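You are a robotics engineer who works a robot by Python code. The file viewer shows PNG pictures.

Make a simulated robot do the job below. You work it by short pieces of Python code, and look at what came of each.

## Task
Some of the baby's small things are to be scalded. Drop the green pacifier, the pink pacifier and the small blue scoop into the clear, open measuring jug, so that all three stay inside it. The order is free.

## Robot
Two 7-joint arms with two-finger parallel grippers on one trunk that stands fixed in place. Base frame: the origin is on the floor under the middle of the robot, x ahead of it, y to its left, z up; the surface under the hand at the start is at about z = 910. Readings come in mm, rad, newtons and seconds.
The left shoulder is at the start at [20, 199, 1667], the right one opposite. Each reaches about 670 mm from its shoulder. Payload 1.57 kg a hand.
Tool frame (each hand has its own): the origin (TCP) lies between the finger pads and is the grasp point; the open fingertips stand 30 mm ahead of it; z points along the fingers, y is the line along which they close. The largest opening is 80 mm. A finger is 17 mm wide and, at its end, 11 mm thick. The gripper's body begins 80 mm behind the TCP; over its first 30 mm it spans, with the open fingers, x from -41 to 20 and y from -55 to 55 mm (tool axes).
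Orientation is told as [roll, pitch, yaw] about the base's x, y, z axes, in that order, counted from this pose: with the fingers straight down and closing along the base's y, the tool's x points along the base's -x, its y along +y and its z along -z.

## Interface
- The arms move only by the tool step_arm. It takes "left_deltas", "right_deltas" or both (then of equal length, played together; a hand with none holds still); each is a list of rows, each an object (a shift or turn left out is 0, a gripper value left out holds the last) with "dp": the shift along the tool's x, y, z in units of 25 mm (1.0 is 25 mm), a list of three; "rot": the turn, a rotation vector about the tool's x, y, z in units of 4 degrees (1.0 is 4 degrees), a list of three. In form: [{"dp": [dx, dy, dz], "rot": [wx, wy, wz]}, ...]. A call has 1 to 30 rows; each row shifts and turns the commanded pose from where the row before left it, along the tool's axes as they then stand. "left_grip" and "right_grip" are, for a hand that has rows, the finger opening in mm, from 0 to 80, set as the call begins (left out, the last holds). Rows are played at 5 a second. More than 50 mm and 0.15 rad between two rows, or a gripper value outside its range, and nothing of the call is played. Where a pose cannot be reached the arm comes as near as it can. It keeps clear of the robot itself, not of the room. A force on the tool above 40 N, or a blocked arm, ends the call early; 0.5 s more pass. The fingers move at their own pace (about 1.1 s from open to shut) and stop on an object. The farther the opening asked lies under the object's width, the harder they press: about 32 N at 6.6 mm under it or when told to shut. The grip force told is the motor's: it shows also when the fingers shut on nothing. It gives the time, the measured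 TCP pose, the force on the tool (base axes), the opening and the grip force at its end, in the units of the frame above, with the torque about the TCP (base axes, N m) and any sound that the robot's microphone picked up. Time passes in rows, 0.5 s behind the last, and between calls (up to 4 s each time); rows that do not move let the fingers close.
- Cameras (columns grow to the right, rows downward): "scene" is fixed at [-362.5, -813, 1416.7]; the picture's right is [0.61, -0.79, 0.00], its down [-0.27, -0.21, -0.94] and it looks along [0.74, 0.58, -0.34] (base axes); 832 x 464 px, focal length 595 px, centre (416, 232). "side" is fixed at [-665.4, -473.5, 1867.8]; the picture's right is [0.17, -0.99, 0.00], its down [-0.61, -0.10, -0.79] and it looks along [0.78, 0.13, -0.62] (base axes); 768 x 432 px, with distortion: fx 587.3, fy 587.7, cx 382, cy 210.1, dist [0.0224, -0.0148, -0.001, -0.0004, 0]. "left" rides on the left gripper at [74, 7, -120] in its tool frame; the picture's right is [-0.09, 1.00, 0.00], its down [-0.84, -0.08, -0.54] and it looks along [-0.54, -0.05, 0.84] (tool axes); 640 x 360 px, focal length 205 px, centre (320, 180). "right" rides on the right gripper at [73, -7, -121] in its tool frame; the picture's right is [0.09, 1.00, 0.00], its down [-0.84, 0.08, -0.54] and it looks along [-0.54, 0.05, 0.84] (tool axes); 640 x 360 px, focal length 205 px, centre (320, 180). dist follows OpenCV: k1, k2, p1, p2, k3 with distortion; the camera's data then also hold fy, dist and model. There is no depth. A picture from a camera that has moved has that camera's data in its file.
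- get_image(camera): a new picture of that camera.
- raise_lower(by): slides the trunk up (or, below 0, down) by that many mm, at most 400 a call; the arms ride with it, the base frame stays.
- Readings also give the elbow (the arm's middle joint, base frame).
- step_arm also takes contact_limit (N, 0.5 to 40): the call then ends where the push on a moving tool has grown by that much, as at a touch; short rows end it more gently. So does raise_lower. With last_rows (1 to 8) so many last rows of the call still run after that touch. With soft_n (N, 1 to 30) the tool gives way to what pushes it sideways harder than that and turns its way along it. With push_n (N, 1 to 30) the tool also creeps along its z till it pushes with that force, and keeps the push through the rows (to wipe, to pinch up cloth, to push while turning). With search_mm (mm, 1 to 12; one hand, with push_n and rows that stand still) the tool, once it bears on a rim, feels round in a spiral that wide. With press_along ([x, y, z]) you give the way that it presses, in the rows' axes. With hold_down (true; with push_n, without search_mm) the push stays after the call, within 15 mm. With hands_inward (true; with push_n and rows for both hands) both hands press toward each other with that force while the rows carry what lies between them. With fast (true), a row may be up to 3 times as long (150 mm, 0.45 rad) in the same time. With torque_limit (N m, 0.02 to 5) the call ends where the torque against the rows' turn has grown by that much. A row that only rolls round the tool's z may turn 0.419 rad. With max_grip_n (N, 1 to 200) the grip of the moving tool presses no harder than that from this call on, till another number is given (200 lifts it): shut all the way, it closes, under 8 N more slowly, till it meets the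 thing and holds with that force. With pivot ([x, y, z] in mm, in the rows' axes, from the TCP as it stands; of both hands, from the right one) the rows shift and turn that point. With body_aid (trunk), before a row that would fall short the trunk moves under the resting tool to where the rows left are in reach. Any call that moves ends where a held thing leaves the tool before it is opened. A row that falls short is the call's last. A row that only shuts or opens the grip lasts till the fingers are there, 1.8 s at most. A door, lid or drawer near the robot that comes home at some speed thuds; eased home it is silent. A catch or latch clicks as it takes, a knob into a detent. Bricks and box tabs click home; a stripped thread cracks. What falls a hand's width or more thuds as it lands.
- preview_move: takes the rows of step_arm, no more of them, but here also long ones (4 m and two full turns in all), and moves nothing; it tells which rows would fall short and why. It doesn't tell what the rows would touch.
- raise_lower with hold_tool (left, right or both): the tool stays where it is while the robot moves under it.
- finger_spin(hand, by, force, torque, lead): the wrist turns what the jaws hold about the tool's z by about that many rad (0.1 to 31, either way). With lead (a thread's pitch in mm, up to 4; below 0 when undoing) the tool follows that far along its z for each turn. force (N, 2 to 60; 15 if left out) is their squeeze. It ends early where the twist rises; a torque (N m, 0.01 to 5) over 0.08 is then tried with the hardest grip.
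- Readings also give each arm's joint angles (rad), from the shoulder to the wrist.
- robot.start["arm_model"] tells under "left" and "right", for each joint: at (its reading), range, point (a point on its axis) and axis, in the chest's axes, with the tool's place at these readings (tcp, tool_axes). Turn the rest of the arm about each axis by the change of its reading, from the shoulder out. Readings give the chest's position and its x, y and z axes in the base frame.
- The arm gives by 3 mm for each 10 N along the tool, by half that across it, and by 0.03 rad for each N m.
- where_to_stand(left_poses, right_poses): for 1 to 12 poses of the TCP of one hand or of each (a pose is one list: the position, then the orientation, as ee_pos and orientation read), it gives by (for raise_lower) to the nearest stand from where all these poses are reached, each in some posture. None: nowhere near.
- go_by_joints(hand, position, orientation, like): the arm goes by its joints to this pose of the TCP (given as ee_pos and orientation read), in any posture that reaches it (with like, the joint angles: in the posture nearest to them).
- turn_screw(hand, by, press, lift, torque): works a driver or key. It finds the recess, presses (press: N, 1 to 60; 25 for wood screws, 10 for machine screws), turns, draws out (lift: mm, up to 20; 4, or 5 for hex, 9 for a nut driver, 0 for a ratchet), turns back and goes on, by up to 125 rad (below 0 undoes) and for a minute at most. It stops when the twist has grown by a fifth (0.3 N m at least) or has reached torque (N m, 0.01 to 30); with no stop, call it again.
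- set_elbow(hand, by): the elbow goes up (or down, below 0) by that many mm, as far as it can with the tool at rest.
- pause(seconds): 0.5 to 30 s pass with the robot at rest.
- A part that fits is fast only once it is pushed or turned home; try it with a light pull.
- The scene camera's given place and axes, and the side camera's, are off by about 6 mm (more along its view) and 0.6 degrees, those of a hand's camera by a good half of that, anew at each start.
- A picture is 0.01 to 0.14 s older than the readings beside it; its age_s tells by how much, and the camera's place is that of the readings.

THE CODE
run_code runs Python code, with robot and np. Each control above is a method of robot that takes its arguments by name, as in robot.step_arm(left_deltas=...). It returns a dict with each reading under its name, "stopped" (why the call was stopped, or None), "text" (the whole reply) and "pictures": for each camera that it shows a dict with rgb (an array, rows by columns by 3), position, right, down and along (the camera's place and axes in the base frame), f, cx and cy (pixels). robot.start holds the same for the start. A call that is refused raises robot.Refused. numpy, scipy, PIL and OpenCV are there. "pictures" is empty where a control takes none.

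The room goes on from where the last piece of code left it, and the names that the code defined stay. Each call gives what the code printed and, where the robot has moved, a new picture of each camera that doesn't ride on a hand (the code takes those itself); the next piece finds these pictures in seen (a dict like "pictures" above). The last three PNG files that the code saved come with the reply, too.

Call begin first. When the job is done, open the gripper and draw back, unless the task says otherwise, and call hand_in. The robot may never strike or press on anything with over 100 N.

Request:
begin()

```text
The code runs in /workdir/runs/start0.
time_s: 0.0
left_ee_pos: [241.0, -22.2, 1376.5]
left_orientation: [0.0, 0.0, -0.001]
left_contact_force: [-0.6, 0.6, -0.3]
left_torque: [-0.01, 0.01, 0.0]
left_gripper_width: 80.2
left_gripper_force: 0.1
left_joint angles: [0.887, 0.063, -1.257, 1.829, 0.93, -1.936, 1.532]
left_elbow: [212.8, 189.7, 1523.9]
right_ee_pos: [250.2, -370.6, 1351.5]
right_orientation: [0.0, -0.001, 0.002]
right_contact_force: [0.4, 0.2, -0.4]
right_torque: [0.01, -0.05, -0.01]
right_gripper_width: 80.0
right_gripper_force: 0.0
right_joint angles: [0.065, 1.424, -0.398, 1.925, 1.311, -1.316, 0.421]
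right_elbow: [47.8, -435.0, 1626.3]
trunk travel left (down, up): [-1042.0, 198.0]
chest position: [1.2, 0.4, 1667.9]
chest axes: [[1.0, 0.0, 0.0], [0.0, 1.0, 0.0], [0.0, 0.0, 1.0]]
at 0 s; pictures: scene, side
```

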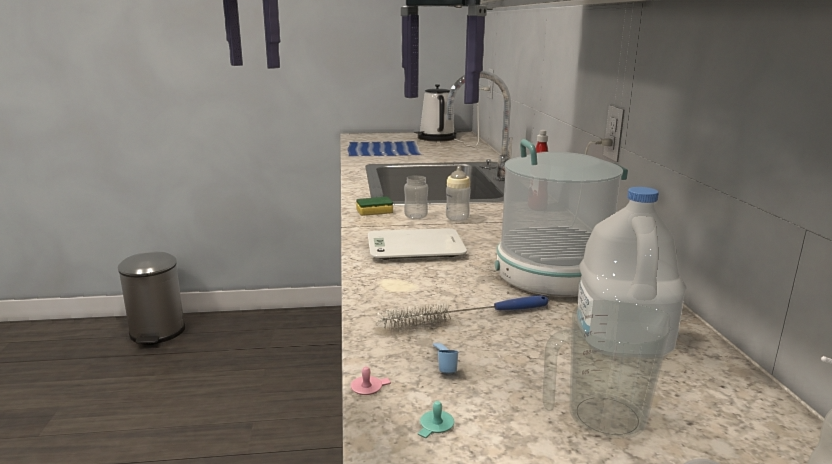

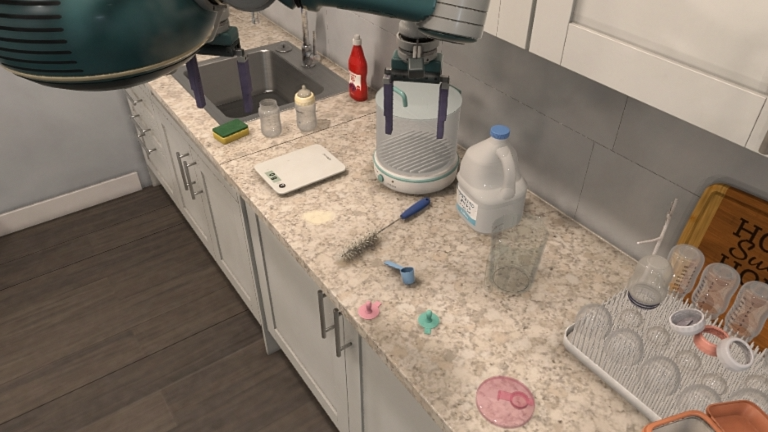

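```python
from PIL import Image
import cv2
print(robot.start.keys())
for k,v in robot.start.items():
    if k not in('pictures','text'): print(k,v)
for c,p in robot.start['pictures'].items():
    print(c,{k:v for k,v in p.items() if k!='rgb'})
def save(p,name,scale=1,crop=None):
    im=Image.fromarray(p['rgb'])
    if crop: im=im.crop(crop)
    if scale!=1: im=im.resize((int(im.width*scale),int(im.height*scale)),Image.BICUBIC)
    im.save(name)
r=robot.get_image(camera='right'); print(r.keys()); pr=r['pictures']['right']
print({k:v for k,v in pr.items() if k!='rgb'})
save(pr,'r.png',2)
pl=robot.get_image(camera='left')['pictures']['left']
save(pl,'l.png',2)
save(robot.start['pictures']['scene'],'s.png',3,(330,260,700,464))
```

```text
dict_keys(['stopped', 'text', 'time_s', 'left_ee_pos', 'left_orientation', 'left_contact_force', 'left_torque', 'left_gripper_width', 'left_gripper_force', 'left_joint angles', 'left_elbow', 'right_ee_pos', 'right_orientation', 'right_contact_force', 'right_torque', 'right_gripper_width', 'right_gripper_force', 'right_joint angles', 'right_elbow', 'trunk travel left (down, up)', 'chest position', 'chest axes', 'pictures', 'arm_model'])
stopped None
time_s 0.0
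left_ee_pos [241.0, -22.2, 1376.5]
left_orientation [0.0, 0.0, -0.001]
left_contact_force [-0.6, 0.6, -0.3]
left_torque [-0.01, 0.01, 0.0]
left_gripper_width 80.2
left_gripper_force 0.1
left_joint angles [0.887, 0.063, -1.257, 1.829, 0.93, -1.936, 1.532]
left_elbow [212.8, 189.7, 1523.9]
right_ee_pos [250.2, -370.6, 1351.5]
right_orientation [0.0, -0.001, 0.002]
right_contact_force [0.4, 0.2, -0.4]
right_torque [0.01, -0.05, -0.01]
right_gripper_width 80.0
right_gripper_force 0.0
right_joint angles [0.065, 1.424, -0.398, 1.925, 1.311, -1.316, 0.421]
right_elbow [47.8, -435.0, 1626.3]
trunk travel left (down, up) [-1042.0, 198.0]
chest position [1.2, 0.4, 1667.9]
chest axes [[1.0, 0.0, 0.0], [0.0, 1.0, 0.0], [0.0, 0.0, 1.0]]
arm_model {'left': {'at': [0.88698, 0.06248, -1.25594, 1.82911, 0.93078, -1.93522, 1.53205], 'range': [[-1.15192, 2.96706], [-0.40143, 2.56563], [-2.56563, 2.56563], [0.03491, 2.51327], [-2.86234, 2.86234], [-2.00713, 2.00713], [-3.00197, 3.00197]], 'point': [[20.0, 137.8, 0.0], [20.0, 198.9, 0.0], [75.5, 203.4, -45.2], [211.4, 189.0, -145.5], [235.1, 118.3, -134.9], [240.6, -21.9, -81.3], [240.6, -21.9, -136.3]], 'axis': [[0.0, -1.0, 0.0], [0.6318, 0.0, 0.7751], [-0.7736, -0.0624, 0.6305], [-0.5857, -0.3092, -0.7492], [-0.036, 0.9334, -0.357], [-0.9993, -0.0386, 0.0], [0.0, 0.0006, 1.0]], 'slides': [False, False, False, False, False, False, False], 'tcp': [240.6, -22.0, -291.3], 'tool_axes': [[-1.0, 0.0001, 0.0], [0.0001, 1.0, -0.0006], [0.0, -0.0006, -1.0]]}, 'right': {'at': [0.06545, 1.42401, -0.39811, 1.92423, 1.31039, -1.31685, 0.41975], 'range': [[-1.15192, 2.96706], [-0.40143, 2.56563], [-2.56563, 2.56563], [0.03491, 2.51327], [-2.86234, 2.86234], [-2.00713, 2.00713], [-3.00197, 3.00197]], 'point': [[20.0, -137.8, 0.0], [20.0, -198.9, 0.0], [20.7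, -269.9, -10.5], [47.0, -434.1, -43.4], [118.2, -429.9, -67.7], [250.8, -370.5, -105.5], [250.8, -370.6, -160.5]], 'axis': [[0.0, -1.0, 0.0], [-0.9979, 0.0, -0.0653], [0.0096, -0.9892, -0.146], [0.3273, -0.1348, 0.9352], [0.8831, 0.3957, -0.252], [0.409, -0.9125, 0.0006], [-0.0005, -0.0009, -1.0]], 'slides': [False, False, False, False, False, False, False], 'tcp': [250.7, -370.7, -315.5], 'tool_axes': [[-1.0, -0.0016, 0.0005], [-0.0016, 1.0, -0.0009], [-0.0005, -0.0009, -1.0]]}}
scene {'position': array([-362.5, -813. , 1416.7]), 'right': array([ 0.6126, -0.7904,  0.    ]), 'down': array([-0.2683, -0.208 , -0.9406]), 'along': array([ 0.7435,  0.5762, -0.3395]), 'f': 594.9, 'cx': 416.0, 'cy': 232.0, 'age_s': 0.027}
right {'position': array([ 176.7, -377.8, 1472.3]), 'right': array([-0.0939,  0.9956, -0.001 ]), 'down': array([0.8366, 0.0795, 0.5421]), 'along': array([ 0.5398,  0.05  , -0.8403]), 'f': 205.0, 'cx': 320.0, 'cy': 180.0, 'age_s': 0.029}
left {'position': array([ 165.7,  -15.7, 1496.4]), 'right': array([0.0921, 0.9957, 0.001 ]), 'down': array([ 0.8369, -0.078 ,  0.5418]), 'along': array([ 0.5395, -0.049 , -0.8405]), 'f': 205.0, 'cx': 320.0, 'cy': 180.0, 'age_s': 0.026}
side {'position': array([-665.4, -473.5, 1867.8]), 'right': array([ 0.1687, -0.9857,  0.    ]), 'down': array([-0.6067, -0.1038, -0.7881]), 'along': array([ 0.7768,  0.1329, -0.6155]), 'f': 587.3, 'cx': 382.0, 'cy': 210.1, 'fy': 587.7, 'dist': array([ 0.0224, -0.0148, -0.001 , -0.0004,  0.    ]), 'model': 'radial', 'age_s': 0.041}
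dict_keys(['stopped', 'text', 'taken', 'pictures'])
{'position': array([ 176.7, -377.8, 1472.3]), 'right': array([-0.0939,  0.9956, -0.001 ]), 'down': array([0.8366, 0.0795, 0.5421]), 'along': array([ 0.5398,  0.05  , -0.8403]), 'f': 205.0, 'cx': 320.0, 'cy': 180.0, 'age_s': 0.029}
at 0 s; pictures: r.png, l.png, s.png
```

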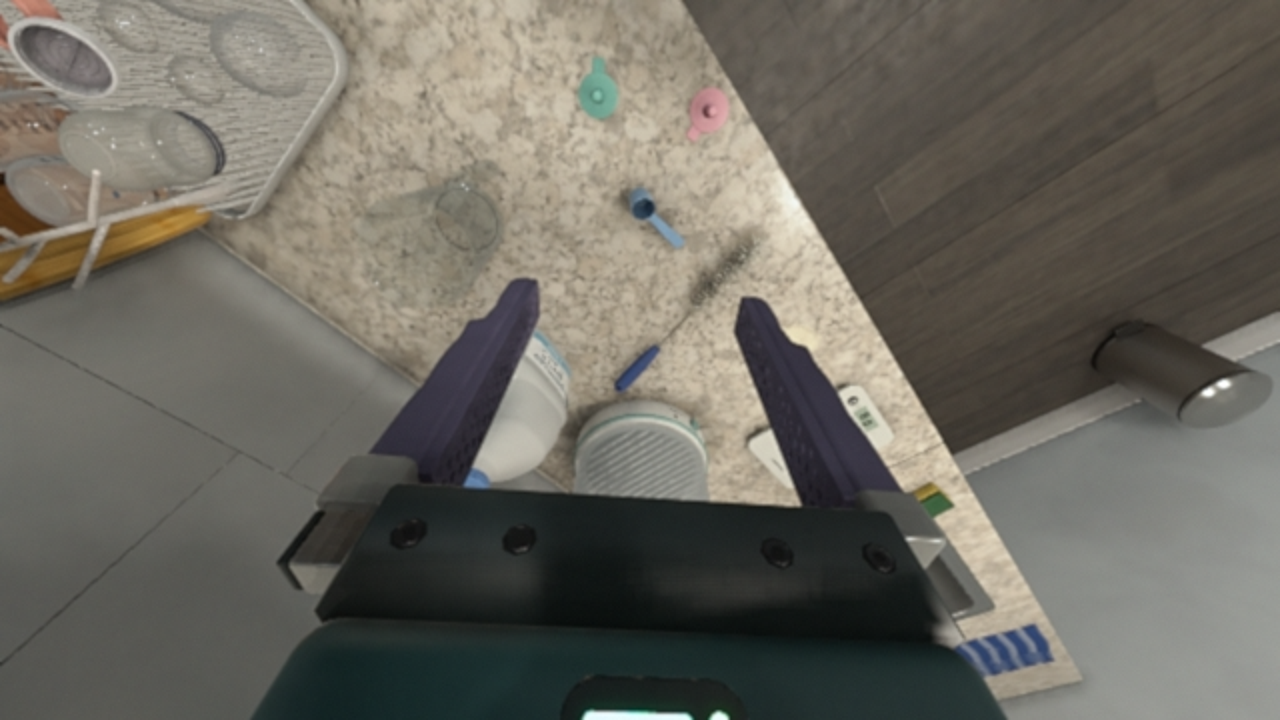

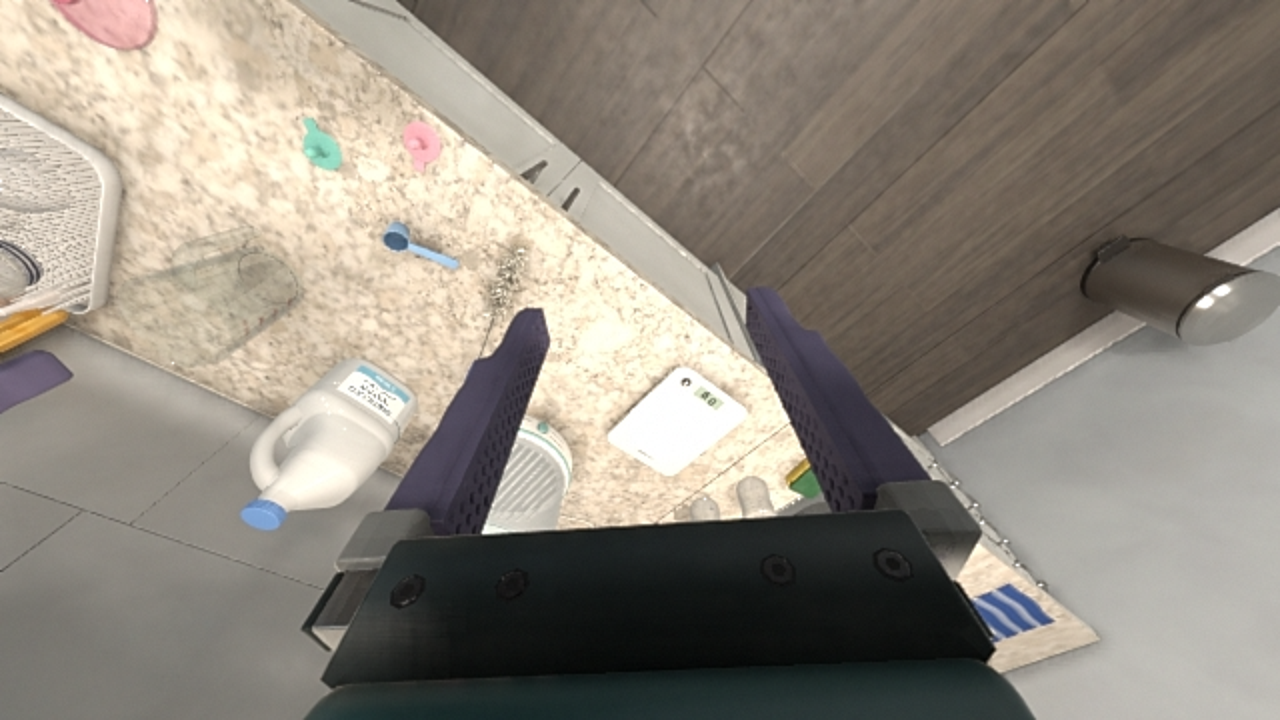

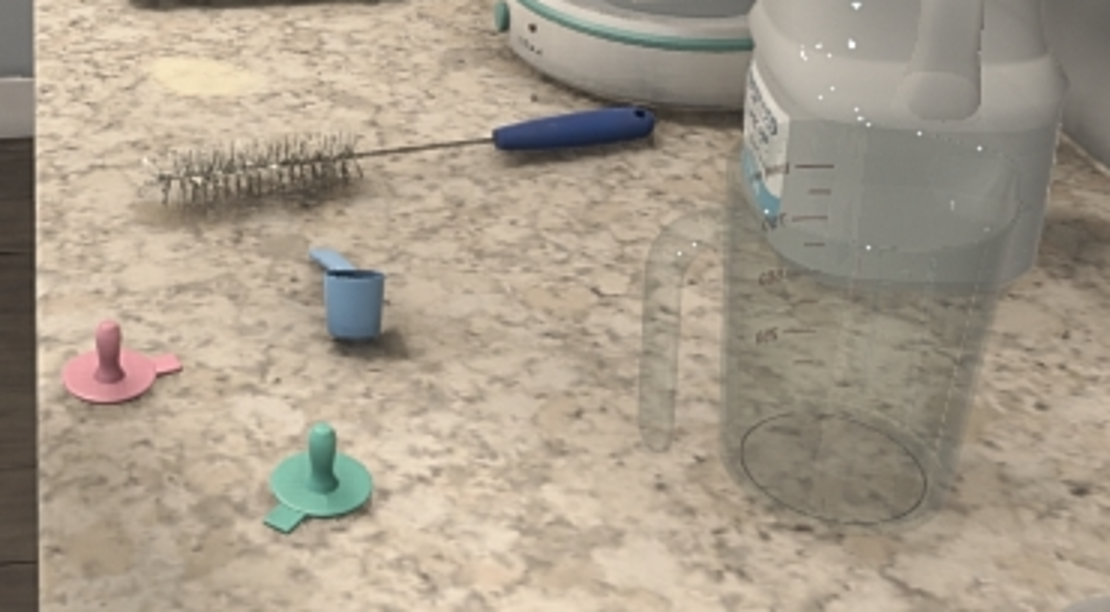

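```python
from scipy.spatial.transform import Rotation as Rot
def ray(p,u,v):
    x=(u-p['cx'])/p['f']; y=(v-p['cy'])/p.get('fy',p['f'])
    if 'dist' in p:
        K=np.array([[p['f'],0,p['cx']],[0,p['fy'],p['cy']],[0,0,1]])
        x,y=cv2.undistortPoints(np.array([[[u,v]]],float),K,np.array(p['dist']))[0,0]
    d=x*p['right']+y*p['down']+p['along']
    return np.array(p['position'],float),d/np.linalg.norm(d)
def onz(p,u,v,z):
    o,d=ray(p,u,v); return o+d*(z-o[2])/d[2]
def tri(*obs):
    A=np.zeros((3,3));b=np.zeros(3);rs=[ray(*o) for o in obs]
    for o,d in rs:
        M=np.eye(3)-np.outer(d,d);A+=M;b+=M@o
    X=np.linalg.solve(A,b)
    return X.round(1),[round(float(np.linalg.norm(np.cross(X-o,d))),1) for o,d in rs]
def proj(p,X):
    q=np.array(X,float)-p['position']; z=q@p['along']; x=q@p['right']/z;y=q@p['down']/z
    if 'dist' in p:
        k1,k2,p1,p2,k3=p['dist'];r2=x*x+y*y;s=1+k1*r2+k2*r2*r2
        x,y=x*s+2*p1*x*y+p2*(r2+2*x*x),y*s+p1*(r2+2*y*y)+2*p2*x*y
    return np.array([p['cx']+p['f']*x,p['cy']+p.get('fy',p['f'])*y])
sc0=robot.start['pictures']['scene'];sd0=robot.start['pictures']['side']
print('green disc',tri((sc0,437,421.5),(sd0,429,321),(pr,299.3,48),(pl,161,75)))
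print('pink disc',tri((sc0,366.5,385),(sd0,369,311),(pr,354.5,55),(pl,211,72)))
print('green tip',tri((sc0,437.3,402),(pr,299,48),(pl,155,76)))
print('pink tip',tri((sc0,366.2,368),(pr,355.5,55.5),(pl,206,72)))
print('scoop rim',tri((sc0,448.5,351),(sd0,407,270),(pr,321.5,104),(pl,197.5,120)))
print('scoop end',tri((sc0,435,344),(sd0,386,262),(pr,340.5,122),(pl,229,132.5)))
print('jug base',tri((sc0,608,415.5),(sd0,511,277),(pr,233,110),(pl,133,139)))
save(sd0,'sd.png',4,(330,190,590,360))
save(pr,'r.png',5,(160,10,400,170))
save(pl,'l.png',5,(30,40,270,200))
```

```text
green disc (array([ 183.8, -427.8,  905.6]), [2.2, 2.7, 2.6, 2.7])
pink disc (array([ 187.4, -296.9,  907.4]), [2.7, 2.8, 4.0, 4.3])
green tip (array([ 184.1, -424.8,  933.6]), [0.5, 2.5, 2.2])
pink tip (array([ 186.4, -296.5,  934.2]), [0.8, 2.8, 3.0])
scoop rim (array([ 297.9, -364.5,  936.3]), [1.1, 2.9, 3.4, 2.1])
scoop end (array([ 348.4, -305.9,  904.7]), [3.4, 4.7, 3.8, 3.8])
jug base (array([ 343.5, -601.9,  904.2]), [4.3, 6.2, 4.2, 1.8])
at 0 s; pictures: sd.png, r.png, l.png
```

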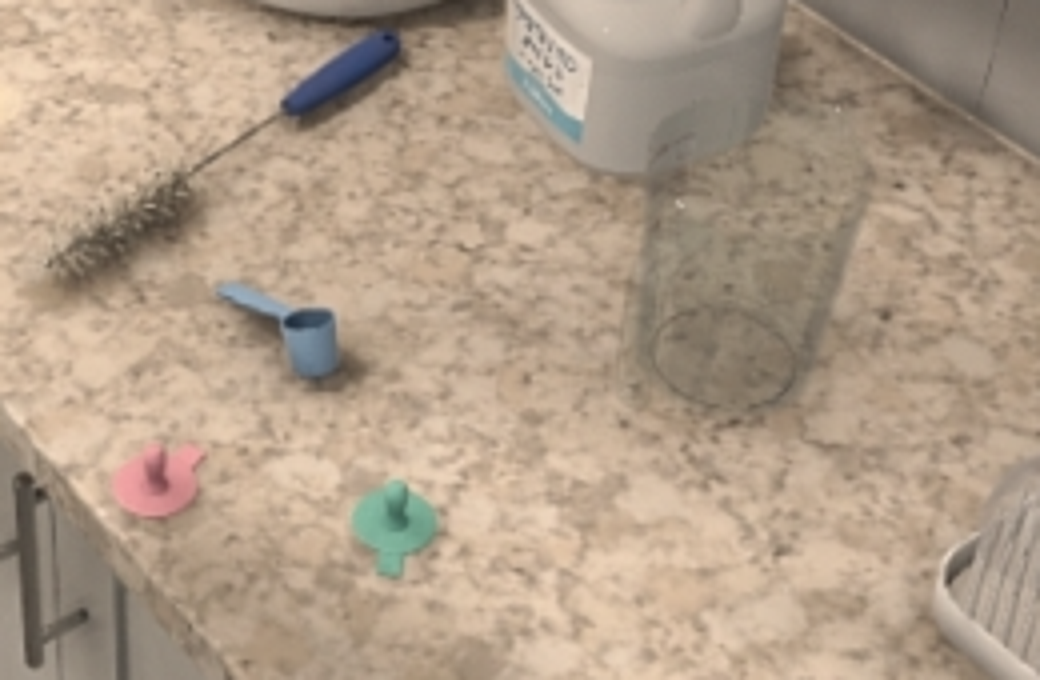

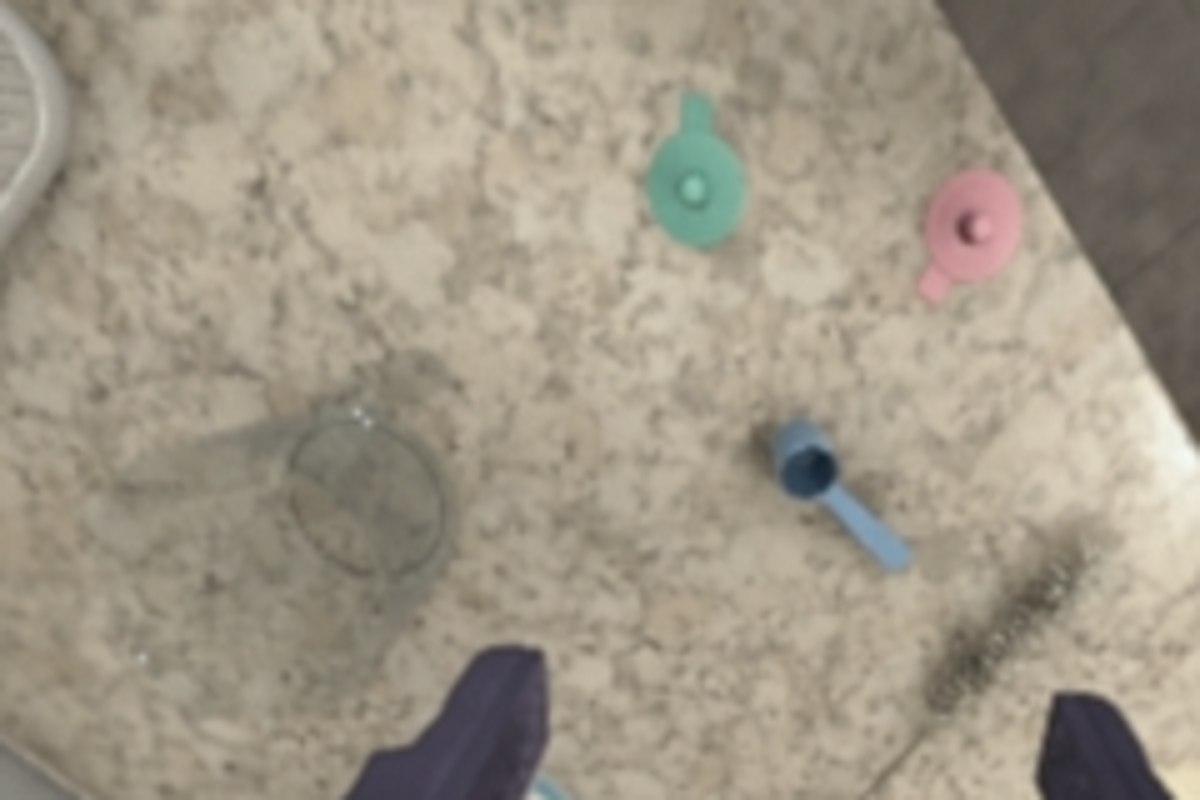

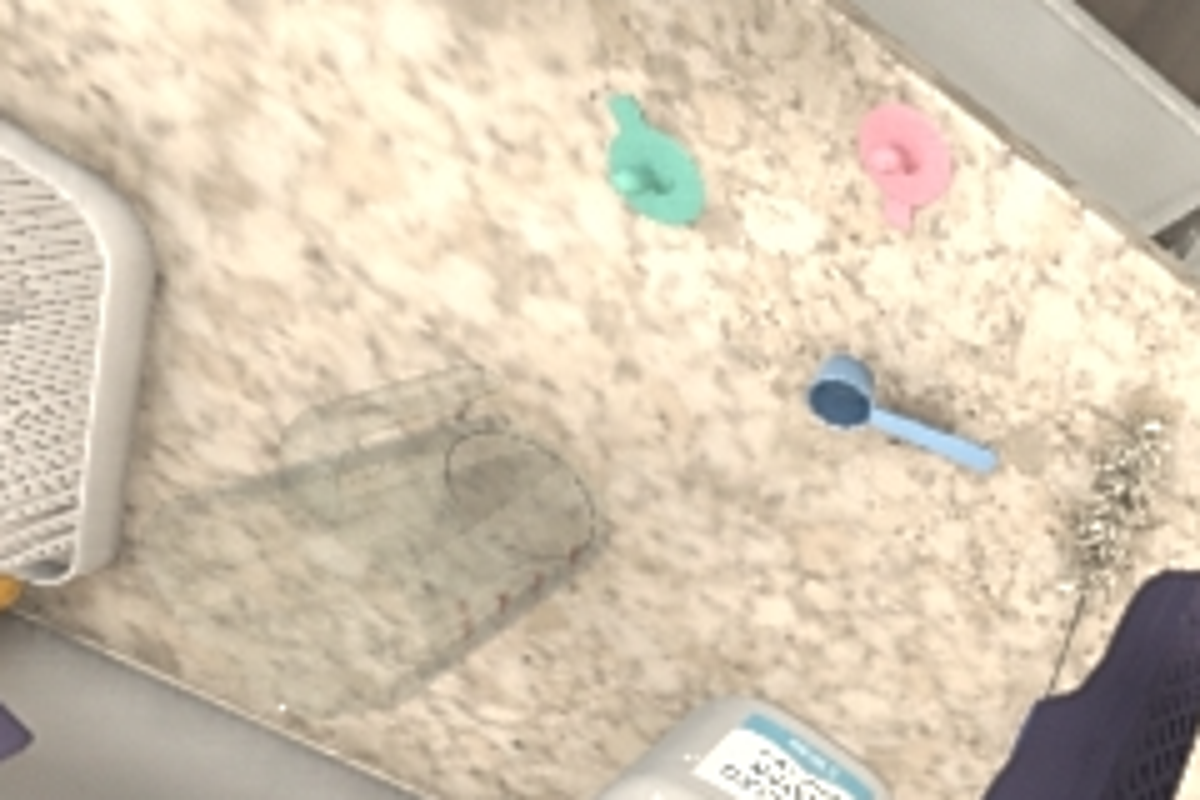

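```python
print('bottle cap',tri((sc0,643,192),(sd0,500,130),(pl,131,257)))
for z in (1420,1440,1470):
    a=onz(sd0,490,36,z);b=onz(sd0,755,147,z)
    print(z,a.round(),b.round(),(a[0]-a[1])/2**.5,(b[0]-b[1])/2**.5)
for uv in ((720,330),(820,425)):
    a=onz(sc0,*uv,905);print('wall',a.round(),(a[0]-a[1])/2**.5)
for uv in ((341,140),(343,460)):
    a=onz(sc0,*uv,905);print('front',a.round(),(a[0]-a[1])/2**.5)
def circ(c,r,n=72):
    t=np.linspace(0,2*np.pi,n,endpoint=False)
    return np.c_[c[0]+r*np.cos(t),c[1]+r*np.sin(t),np.full(n,c[2])]
def overlay(p,sets,name,scale,crop,enh=False):
    im=Image.fromarray(p['rgb']).crop(crop); im=np.array(im.resize((int(im.width*scale),int(im.height*scale)),Image.BICUBIC))
    for S,col in sets:
        for X in S:
            u,v=proj(p,X); cv2.circle(im,(int((u-crop[0])*scale),int((v-crop[1])*scale)),1,col,-1)
    Image.fromarray(im).save(name)
sets=[(circ((343,-602,905),42),(255,0,0)),(circ((343,-602,1075),52),(0,0,255))]
overlay(sc0,sets,'s.png',5,(520,270,700,450))
overlay(sd0,sets,'sd.png',7,(460,195,580,310))
save(sc0,'s2.png',5,(520,270,700,450))
```

```text
bottle cap (array([ 573.3, -543. , 1159.3]), [2.5, 3.3, 0.8])
1420 [ 489. -494. 1420.] [ 133. -876. 1420.] 694.8492890319152 713.4869563725665
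1440 [ 437. -493. 1440.] [  97. -858. 1440.] 657.7549129559164 675.5601699642474
1470 [ 360. -491. 1470.] [  44. -831. 1470.] 602.1133488419182 618.6699903517687
wall [ 685. -670.  905.] 958.3554660326288
wall [ 489. -835.  905.] 936.2451212649077
front [1504. 1054.  905.] 318.07945427041676
front [  51. -379.  905.] 304.092779170517
at 0 s; pictures: s.png, sd.png, s2.png
```

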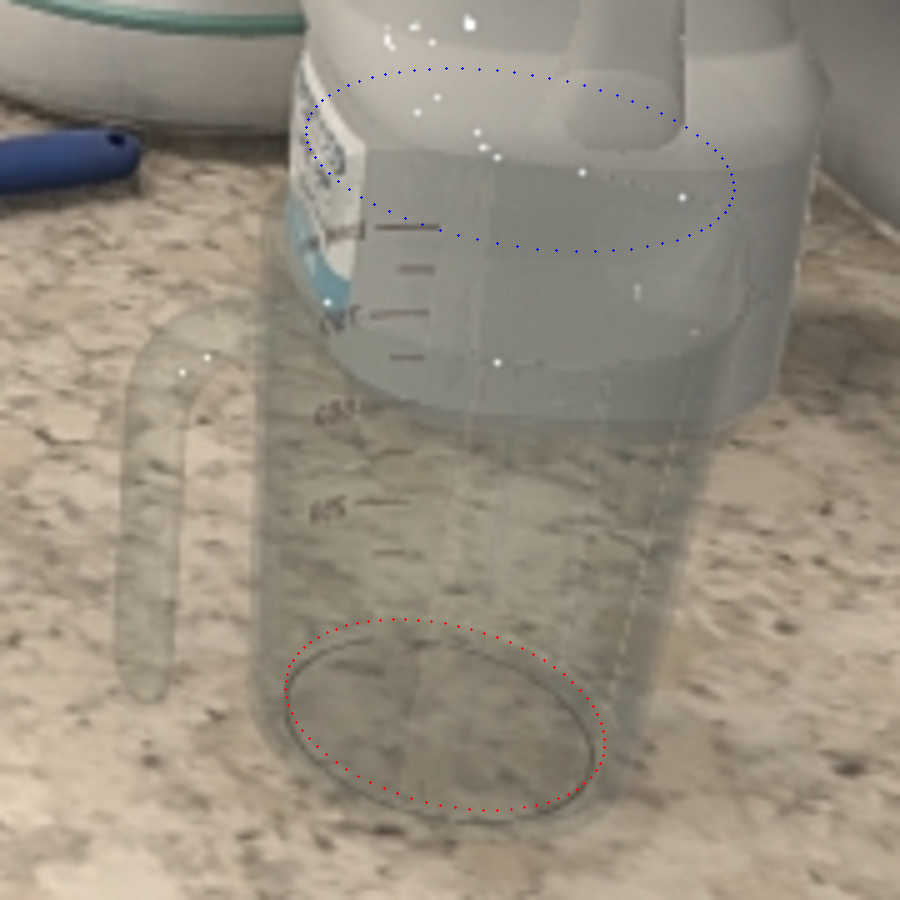

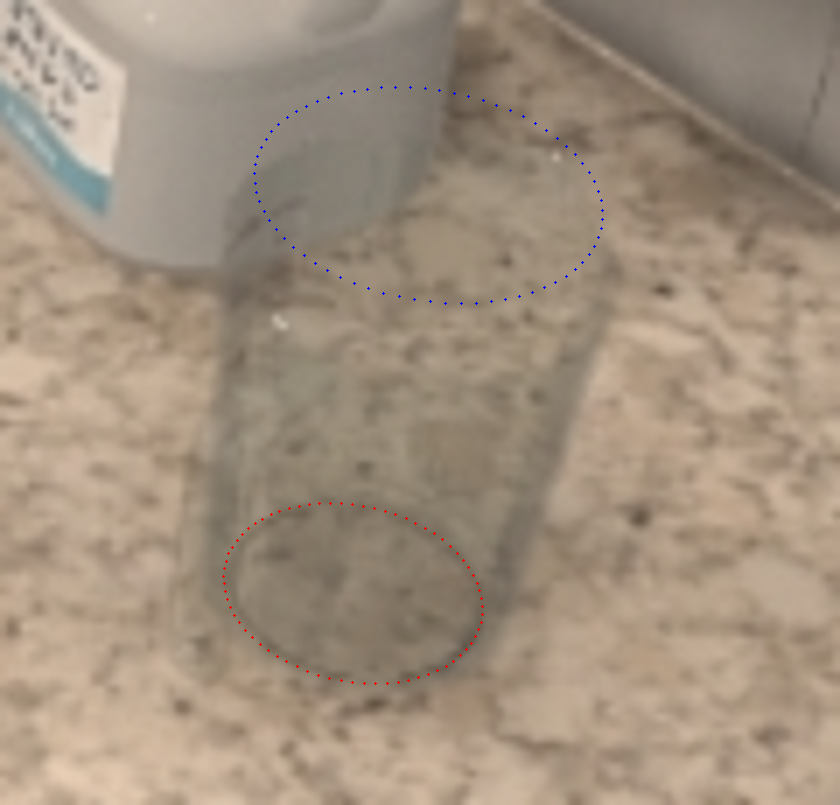

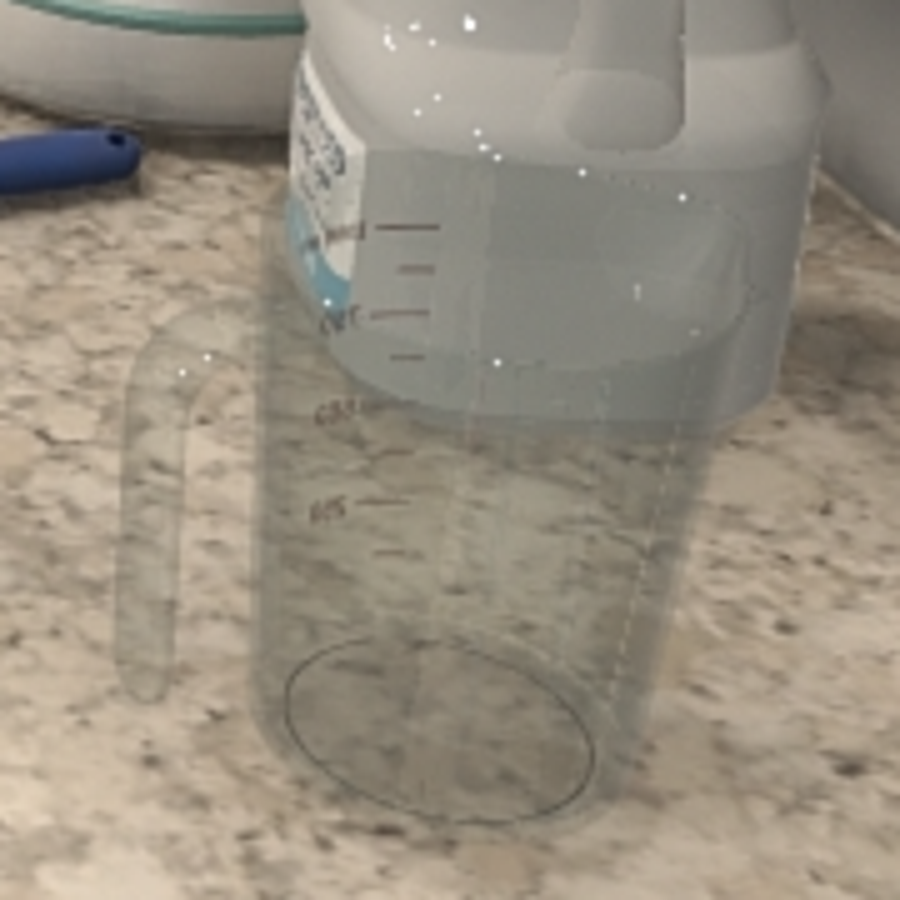

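```python
R0=np.diag([-1.,1,-1])
def Rof(o): return Rot.from_euler('xyz',o).as_matrix()@R0
def oof(R): return Rot.from_matrix(R@R0.T).as_euler('xyz')
def RY(yaw,tilt=0): return Rof([0,-np.radians(tilt),np.radians(yaw)])
print(RY(-50,30).round(2))
def P(pos,R): return [float(x) for x in list(pos)+list(oof(R))]
for tilt in (15,20,25,30,35):
    ps=[P((184,-427,941),RY(-45)),P((187,-297,941),RY(-45)),P((298,-364,945),RY(-45)),P((343,-602,1120),RY(-50,tilt)),P((343,-602,1050),RY(-50,tilt))]
    print(tilt,robot.where_to_stand(right_poses=ps)['text'])
```

```text
[[-0.56  0.77  0.32]
 [ 0.66  0.64 -0.38]
 [-0.5   0.   -0.87]]
15 by: None
20 by: None
25 by: -400.0
30 by: -400.0
35 by: -400.0
at 0 s; pictures: scene, side
```

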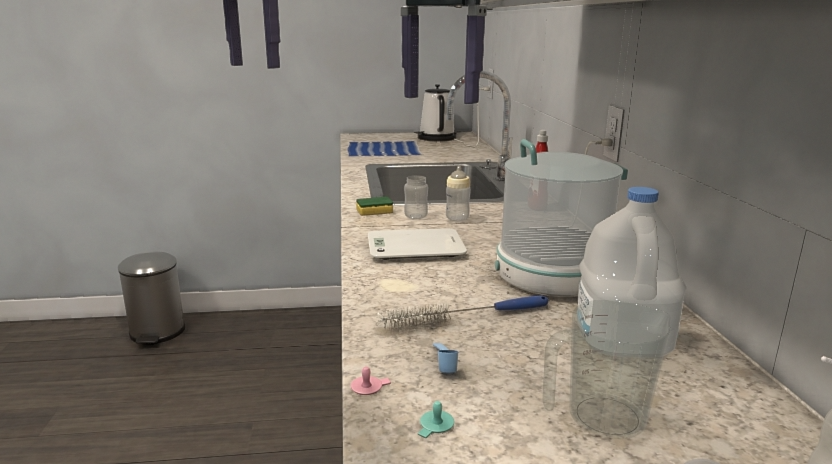

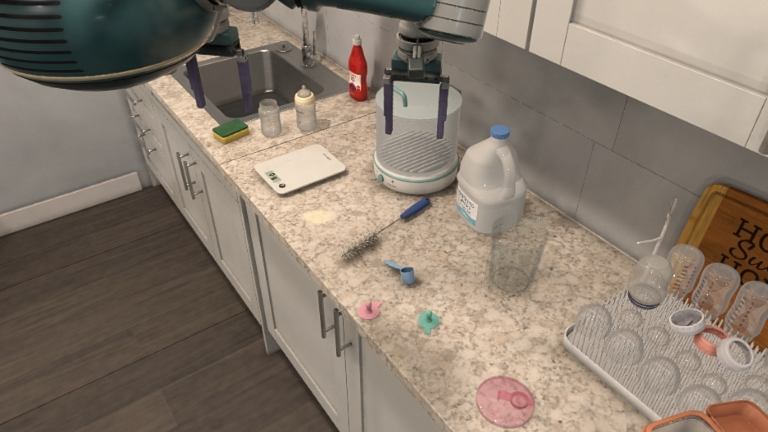

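```python
last=robot.start
def upd(r):
    global last
    last=r; return r
def show(r=None,h='right'):
    r=r or last
    print('t',r['time_s'],'stop',r['stopped'],'pos',r[h+'_ee_pos'],'ori',np.degrees(r[h+'_orientation']).round(1),'F',r[h+'_contact_force'],'w',r[h+'_gripper_width'],'gf',r[h+'_gripper_force'],'elbow',r[h+'_elbow'],'chest',r.get('chest position'))
def cur(h='right'): return np.array(last[h+'_ee_pos'],float),Rof(last[h+'_orientation'])
def rows_to(p0,Ra,p1,Rb,step=20,rstep=5):
    p1=np.array(p1,float)
    rv=Rot.from_matrix(Ra.T@Rb).as_rotvec()
    n=int(max(1,np.ceil(np.linalg.norm(p1-p0)/step),np.ceil(np.degrees(np.linalg.norm(rv))/rstep)))
    rows=[];R=Ra.copy();dR=Rot.from_rotvec(rv/n).as_matrix()
    for i in range(n):
        rows.append({'dp':(R.T@(p1-p0)/n/25).tolist(),'rot':(np.degrees(rv/n)/4).tolist()}); R=R@dR
    return rows
def plan(p1,Rb=None,h='right',step=20,rstep=5):
    p0,Ra=cur(h); return rows_to(p0,Ra,p1,Ra if Rb is None else Rb,step,rstep)
def move(p1,Rb=None,h='right',step=20,rstep=5,grip=None,**kw):
    rows=plan(p1,Rb,h,step,rstep)
    assert len(rows)<=30,len(rows)
    a={h+'_deltas':rows}
    if grip is not None: a[h+'_grip']=grip
    r=upd(robot.step_arm(**a,**kw)); show(r,h); return r
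def prev(p1,Rb=None,h='right',step=20,rstep=5):
    print(robot.preview_move(**{h+'_deltas':plan(p1,Rb,h,step,rstep)})['text'])
def pic(c='right'): return robot.get_image(camera=c)['pictures'][c]
r=upd(robot.raise_lower(by=-190)); print(r['text'])
p1=pic(); save(p1,'r.png',2)
```

```text
time_s: 2.8
left_ee_pos: [240.8, -21.7, 1186.3]
left_orientation: [0.0, 0.0, -0.001]
left_contact_force: [1.2, 0.2, -0.3]
left_torque: [0.02, 0.0, 0.0]
left_gripper_width: 80.2
left_gripper_force: 0.0
left_joint angles: [0.885, 0.066, -1.26, 1.826, 0.929, -1.927, 1.529]
left_elbow: [208.5, 188.6, 1334.0]
right_ee_pos: [250.6, -371.5, 1162.3]
right_orientation: [0.0, -0.001, 0.002]
right_contact_force: [0.5, 0.4, -0.8]
right_torque: [0.0, 0.01, -0.03]
right_gripper_width: 80.0
right_gripper_force: 0.0
right_joint angles: [0.072, 1.419, -0.407, 1.92, 1.306, -1.314, 0.419]
right_elbow: [47.0, -433.6, 1437.0]
trunk travel left (down, up): [-852.0, 388.0]
chest position: [0.6, 0.0, 1479.7]
chest axes: [[1.0, 0.0, 0.0], [0.0, 1.0, 0.0], [0.0, 0.0, 1.0]]
at 3 s; pictures: scene, side, r.png
```

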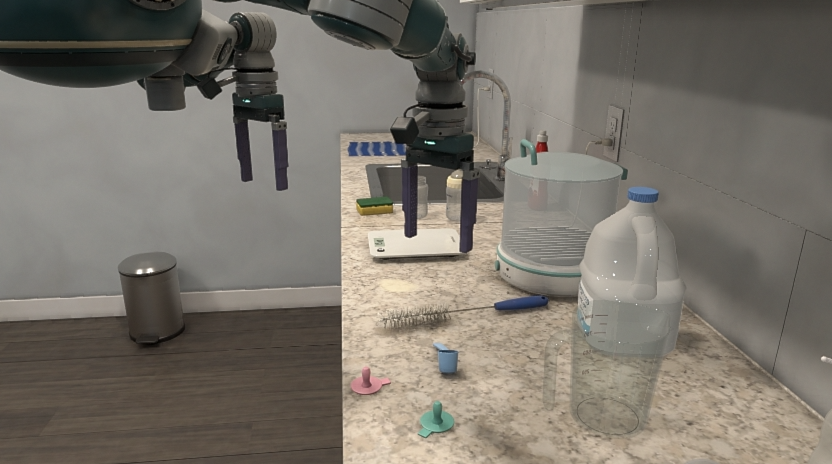

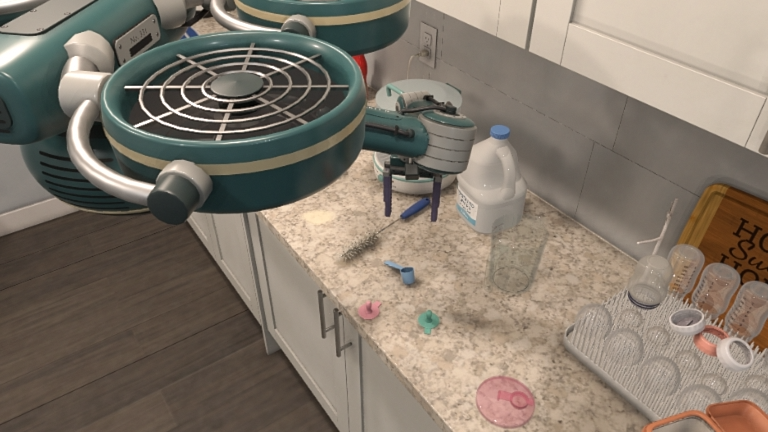

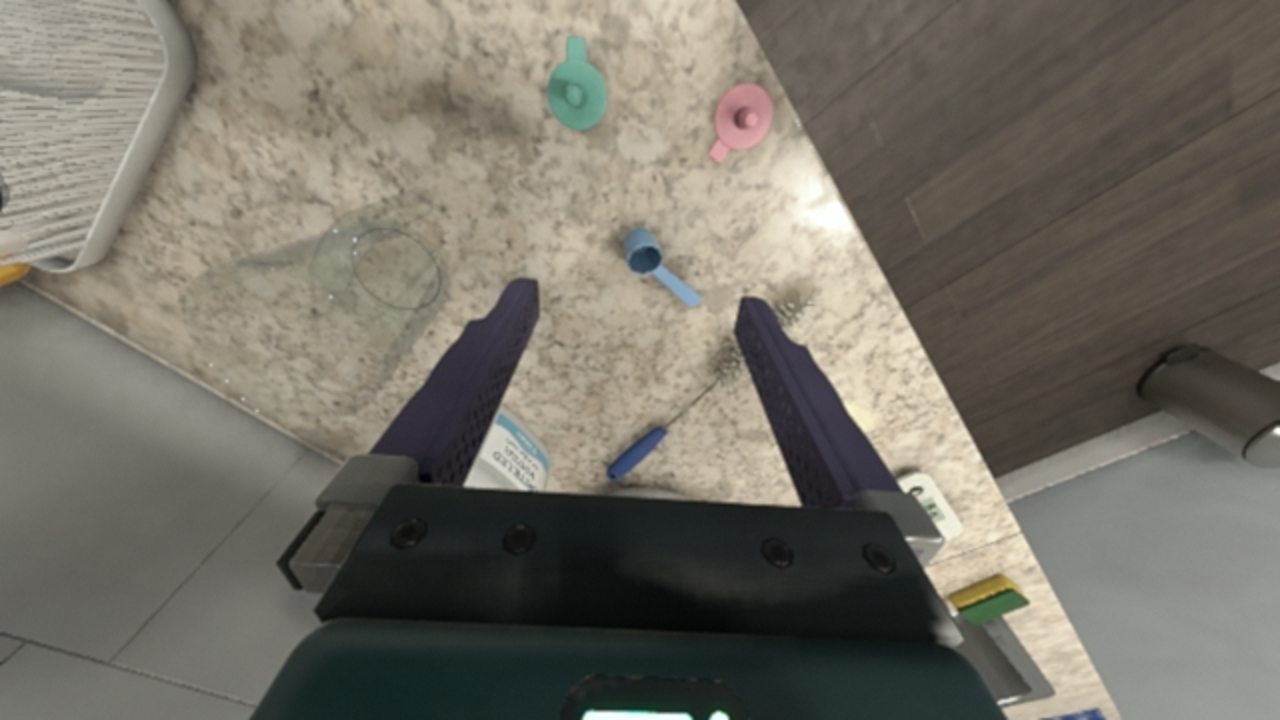

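```python
move((240,-400,1130),RY(-30))
r=upd(robot.raise_lower(by=-190,hold_tool='right')); print(r['text'])
p2=pic(); save(p2,'r.png',2)
```

```text
t 4.6 stop None pos [239.5, -399.5, 1131.0] ori [  0.1   0.3 -30.3] F [0.3, -1.2, -0.8] w 80.0 gf 0.1 elbow [41.5, -433.6, 1432.4] chest [0.6, 0.0, 1479.7]
time_s: 6.4
left_ee_pos: [242.0, -20.2, 1118.2]
left_orientation: [0.0, 0.0, -0.001]
left_contact_force: [0.8, -0.4, 0.1]
left_torque: [-0.01, 0.05, -0.02]
left_gripper_width: 80.2
left_gripper_force: 0.1
left_joint angles: [0.887, 0.063, -1.255, 1.831, 0.932, -1.936, 1.531]
left_elbow: [210.4, 185.8, 1264.8]
right_ee_pos: [239.2, -399.2, 1129.9]
right_orientation: [0.001, 0.002, -0.522]
right_contact_force: [0.0, 0.7, 1.0]
right_torque: [-0.02, 0.03, 0.01]
right_gripper_width: 80.0
right_gripper_force: 0.0
right_joint angles: [-0.024, 1.744, -0.415, 1.929, 1.59, -1.1, 0.841]
right_elbow: [46.7, -435.7, 1439.7]
right hand out of reach, approached as far as the arm can: row 1
trunk travel left (down, up): [-785.0, 455.0]
chest position: [-0.6, 0.6, 1409.0]
chest axes: [[1.0, 0.0, 0.0], [0.0, 1.0, 0.0], [0.0, 0.0, 1.0]]
at 6 s; pictures: scene, side, r.png
```

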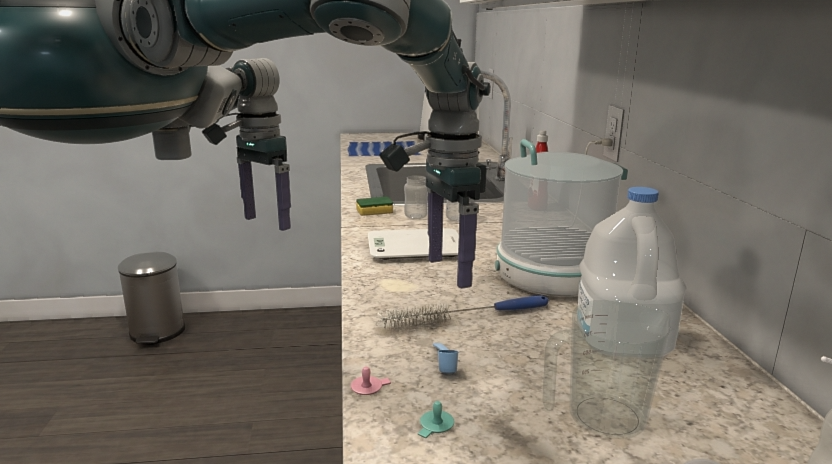

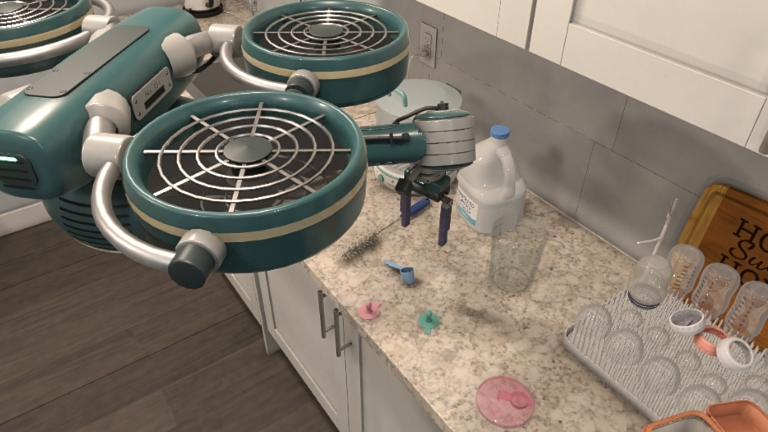

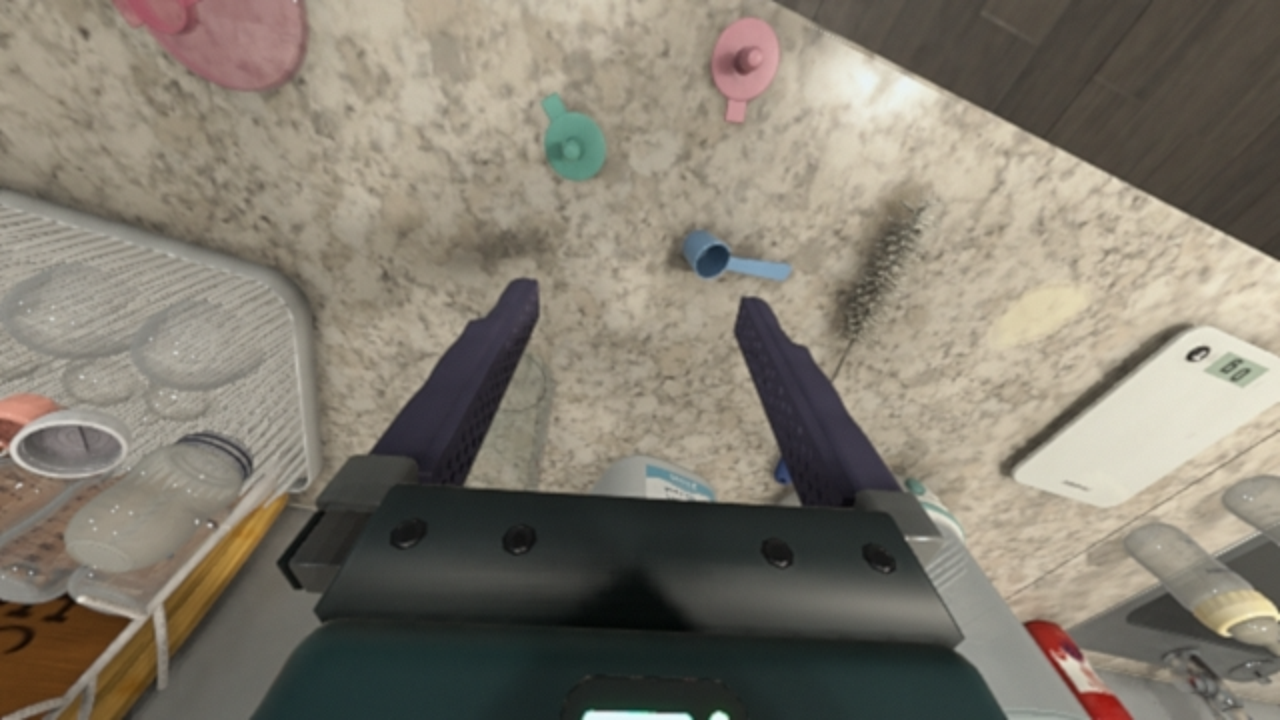

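```python
r=upd(robot.raise_lower(by=-100)); show()
p3=pic(); save(p3,'r.png',2)
for tilt in (25,35,45):
    print(tilt)
    p0,Ra=cur()
    rows=rows_to(p0,Ra,(270,-480,1130),RY(-50,tilt),40,8)+rows_to(np.array((270,-480,1130.)),RY(-50,tilt),(343,-602,1120),RY(-50,tilt),30,8)+rows_to(np.array((343,-602,1120.)),RY(-50,tilt),(343,-602,1040),RY(-50,tilt),30,8)
    print(len(rows),robot.preview_move(right_deltas=rows)['text'])
```

```text
t 8.2 stop None pos [240.2, -399.2, 1029.3] ori [  0.1   0.1 -29.9] F [-0.1, -0.1, -0.3] w 80.0 gf 0.0 elbow [41.1, -434.6, 1339.1] chest [0.2, -0.2, 1309.6]
25
13 every row is in reach
35
14 every row is in reach
45
15 every row is in reach
at 8 s; pictures: scene, side, r.png
```

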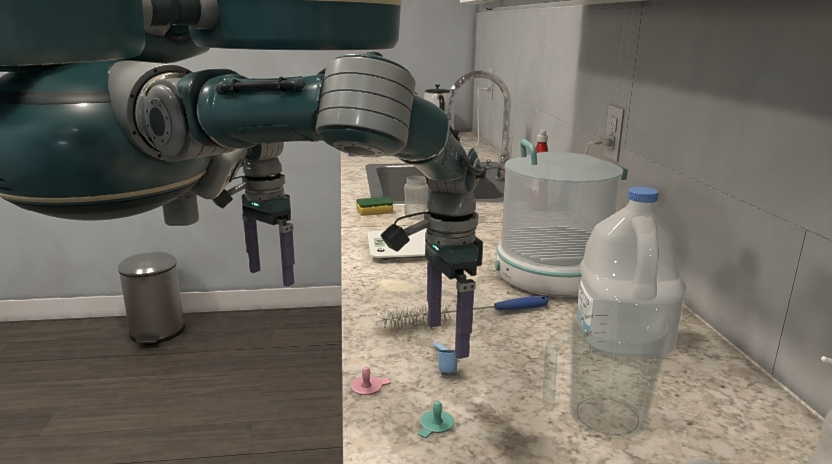

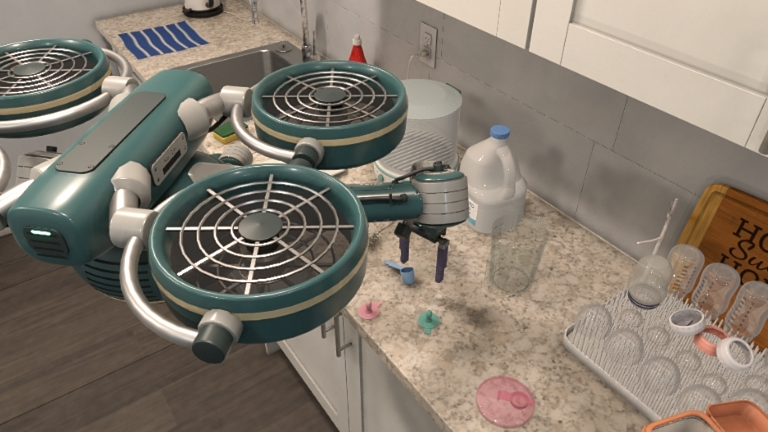

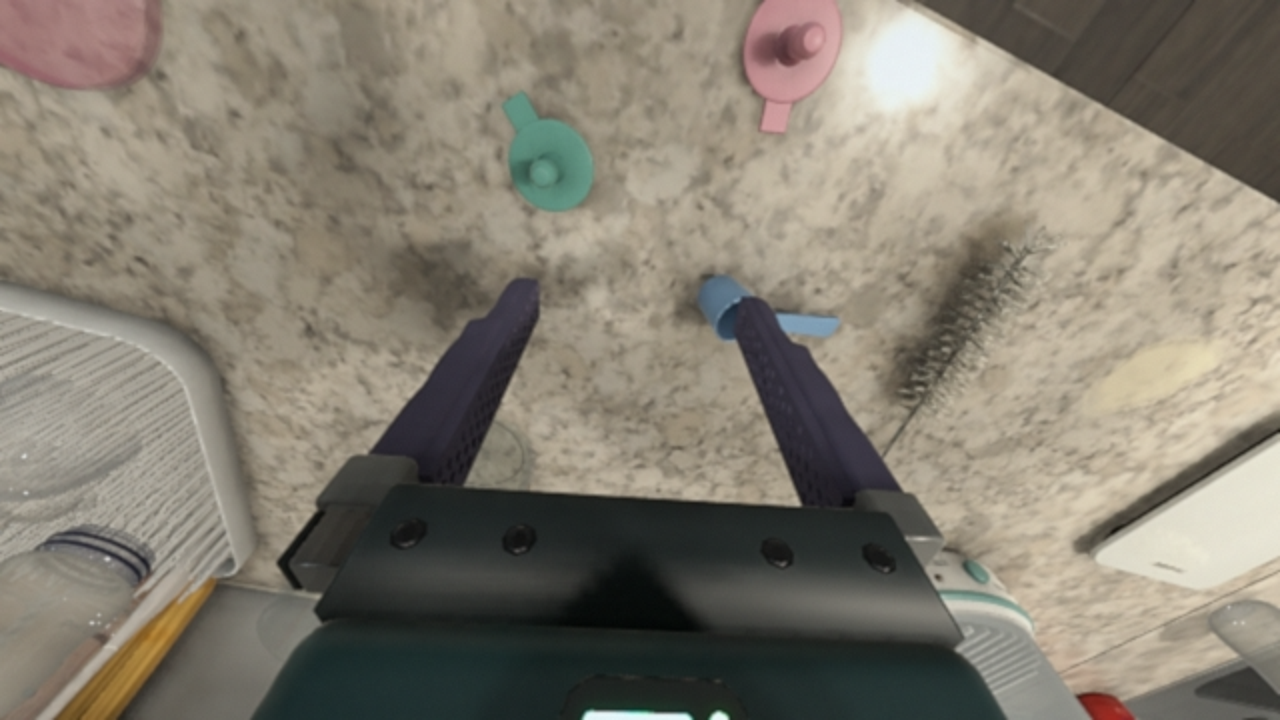

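```python
move((280,-490,1130),RY(-50,30))
p4=pic(); save(p4,'r.png',2)
```

```text
t 10.2 stop stopped in row 4 (right hand): the arm was blocked (arm near the robot's body); the commanded pose is now the measured one pos [250.1, -423.8, 1057.5] ori [ -1.1  -8.  -35.3] F [-0.1, -0.8, -0.8] w 80.0 gf 0.0 elbow [25.5, -437.9, 1340.3] chest [0.1, -0.4, 1304.9]
at 10 s; pictures: scene, side, r.png
```

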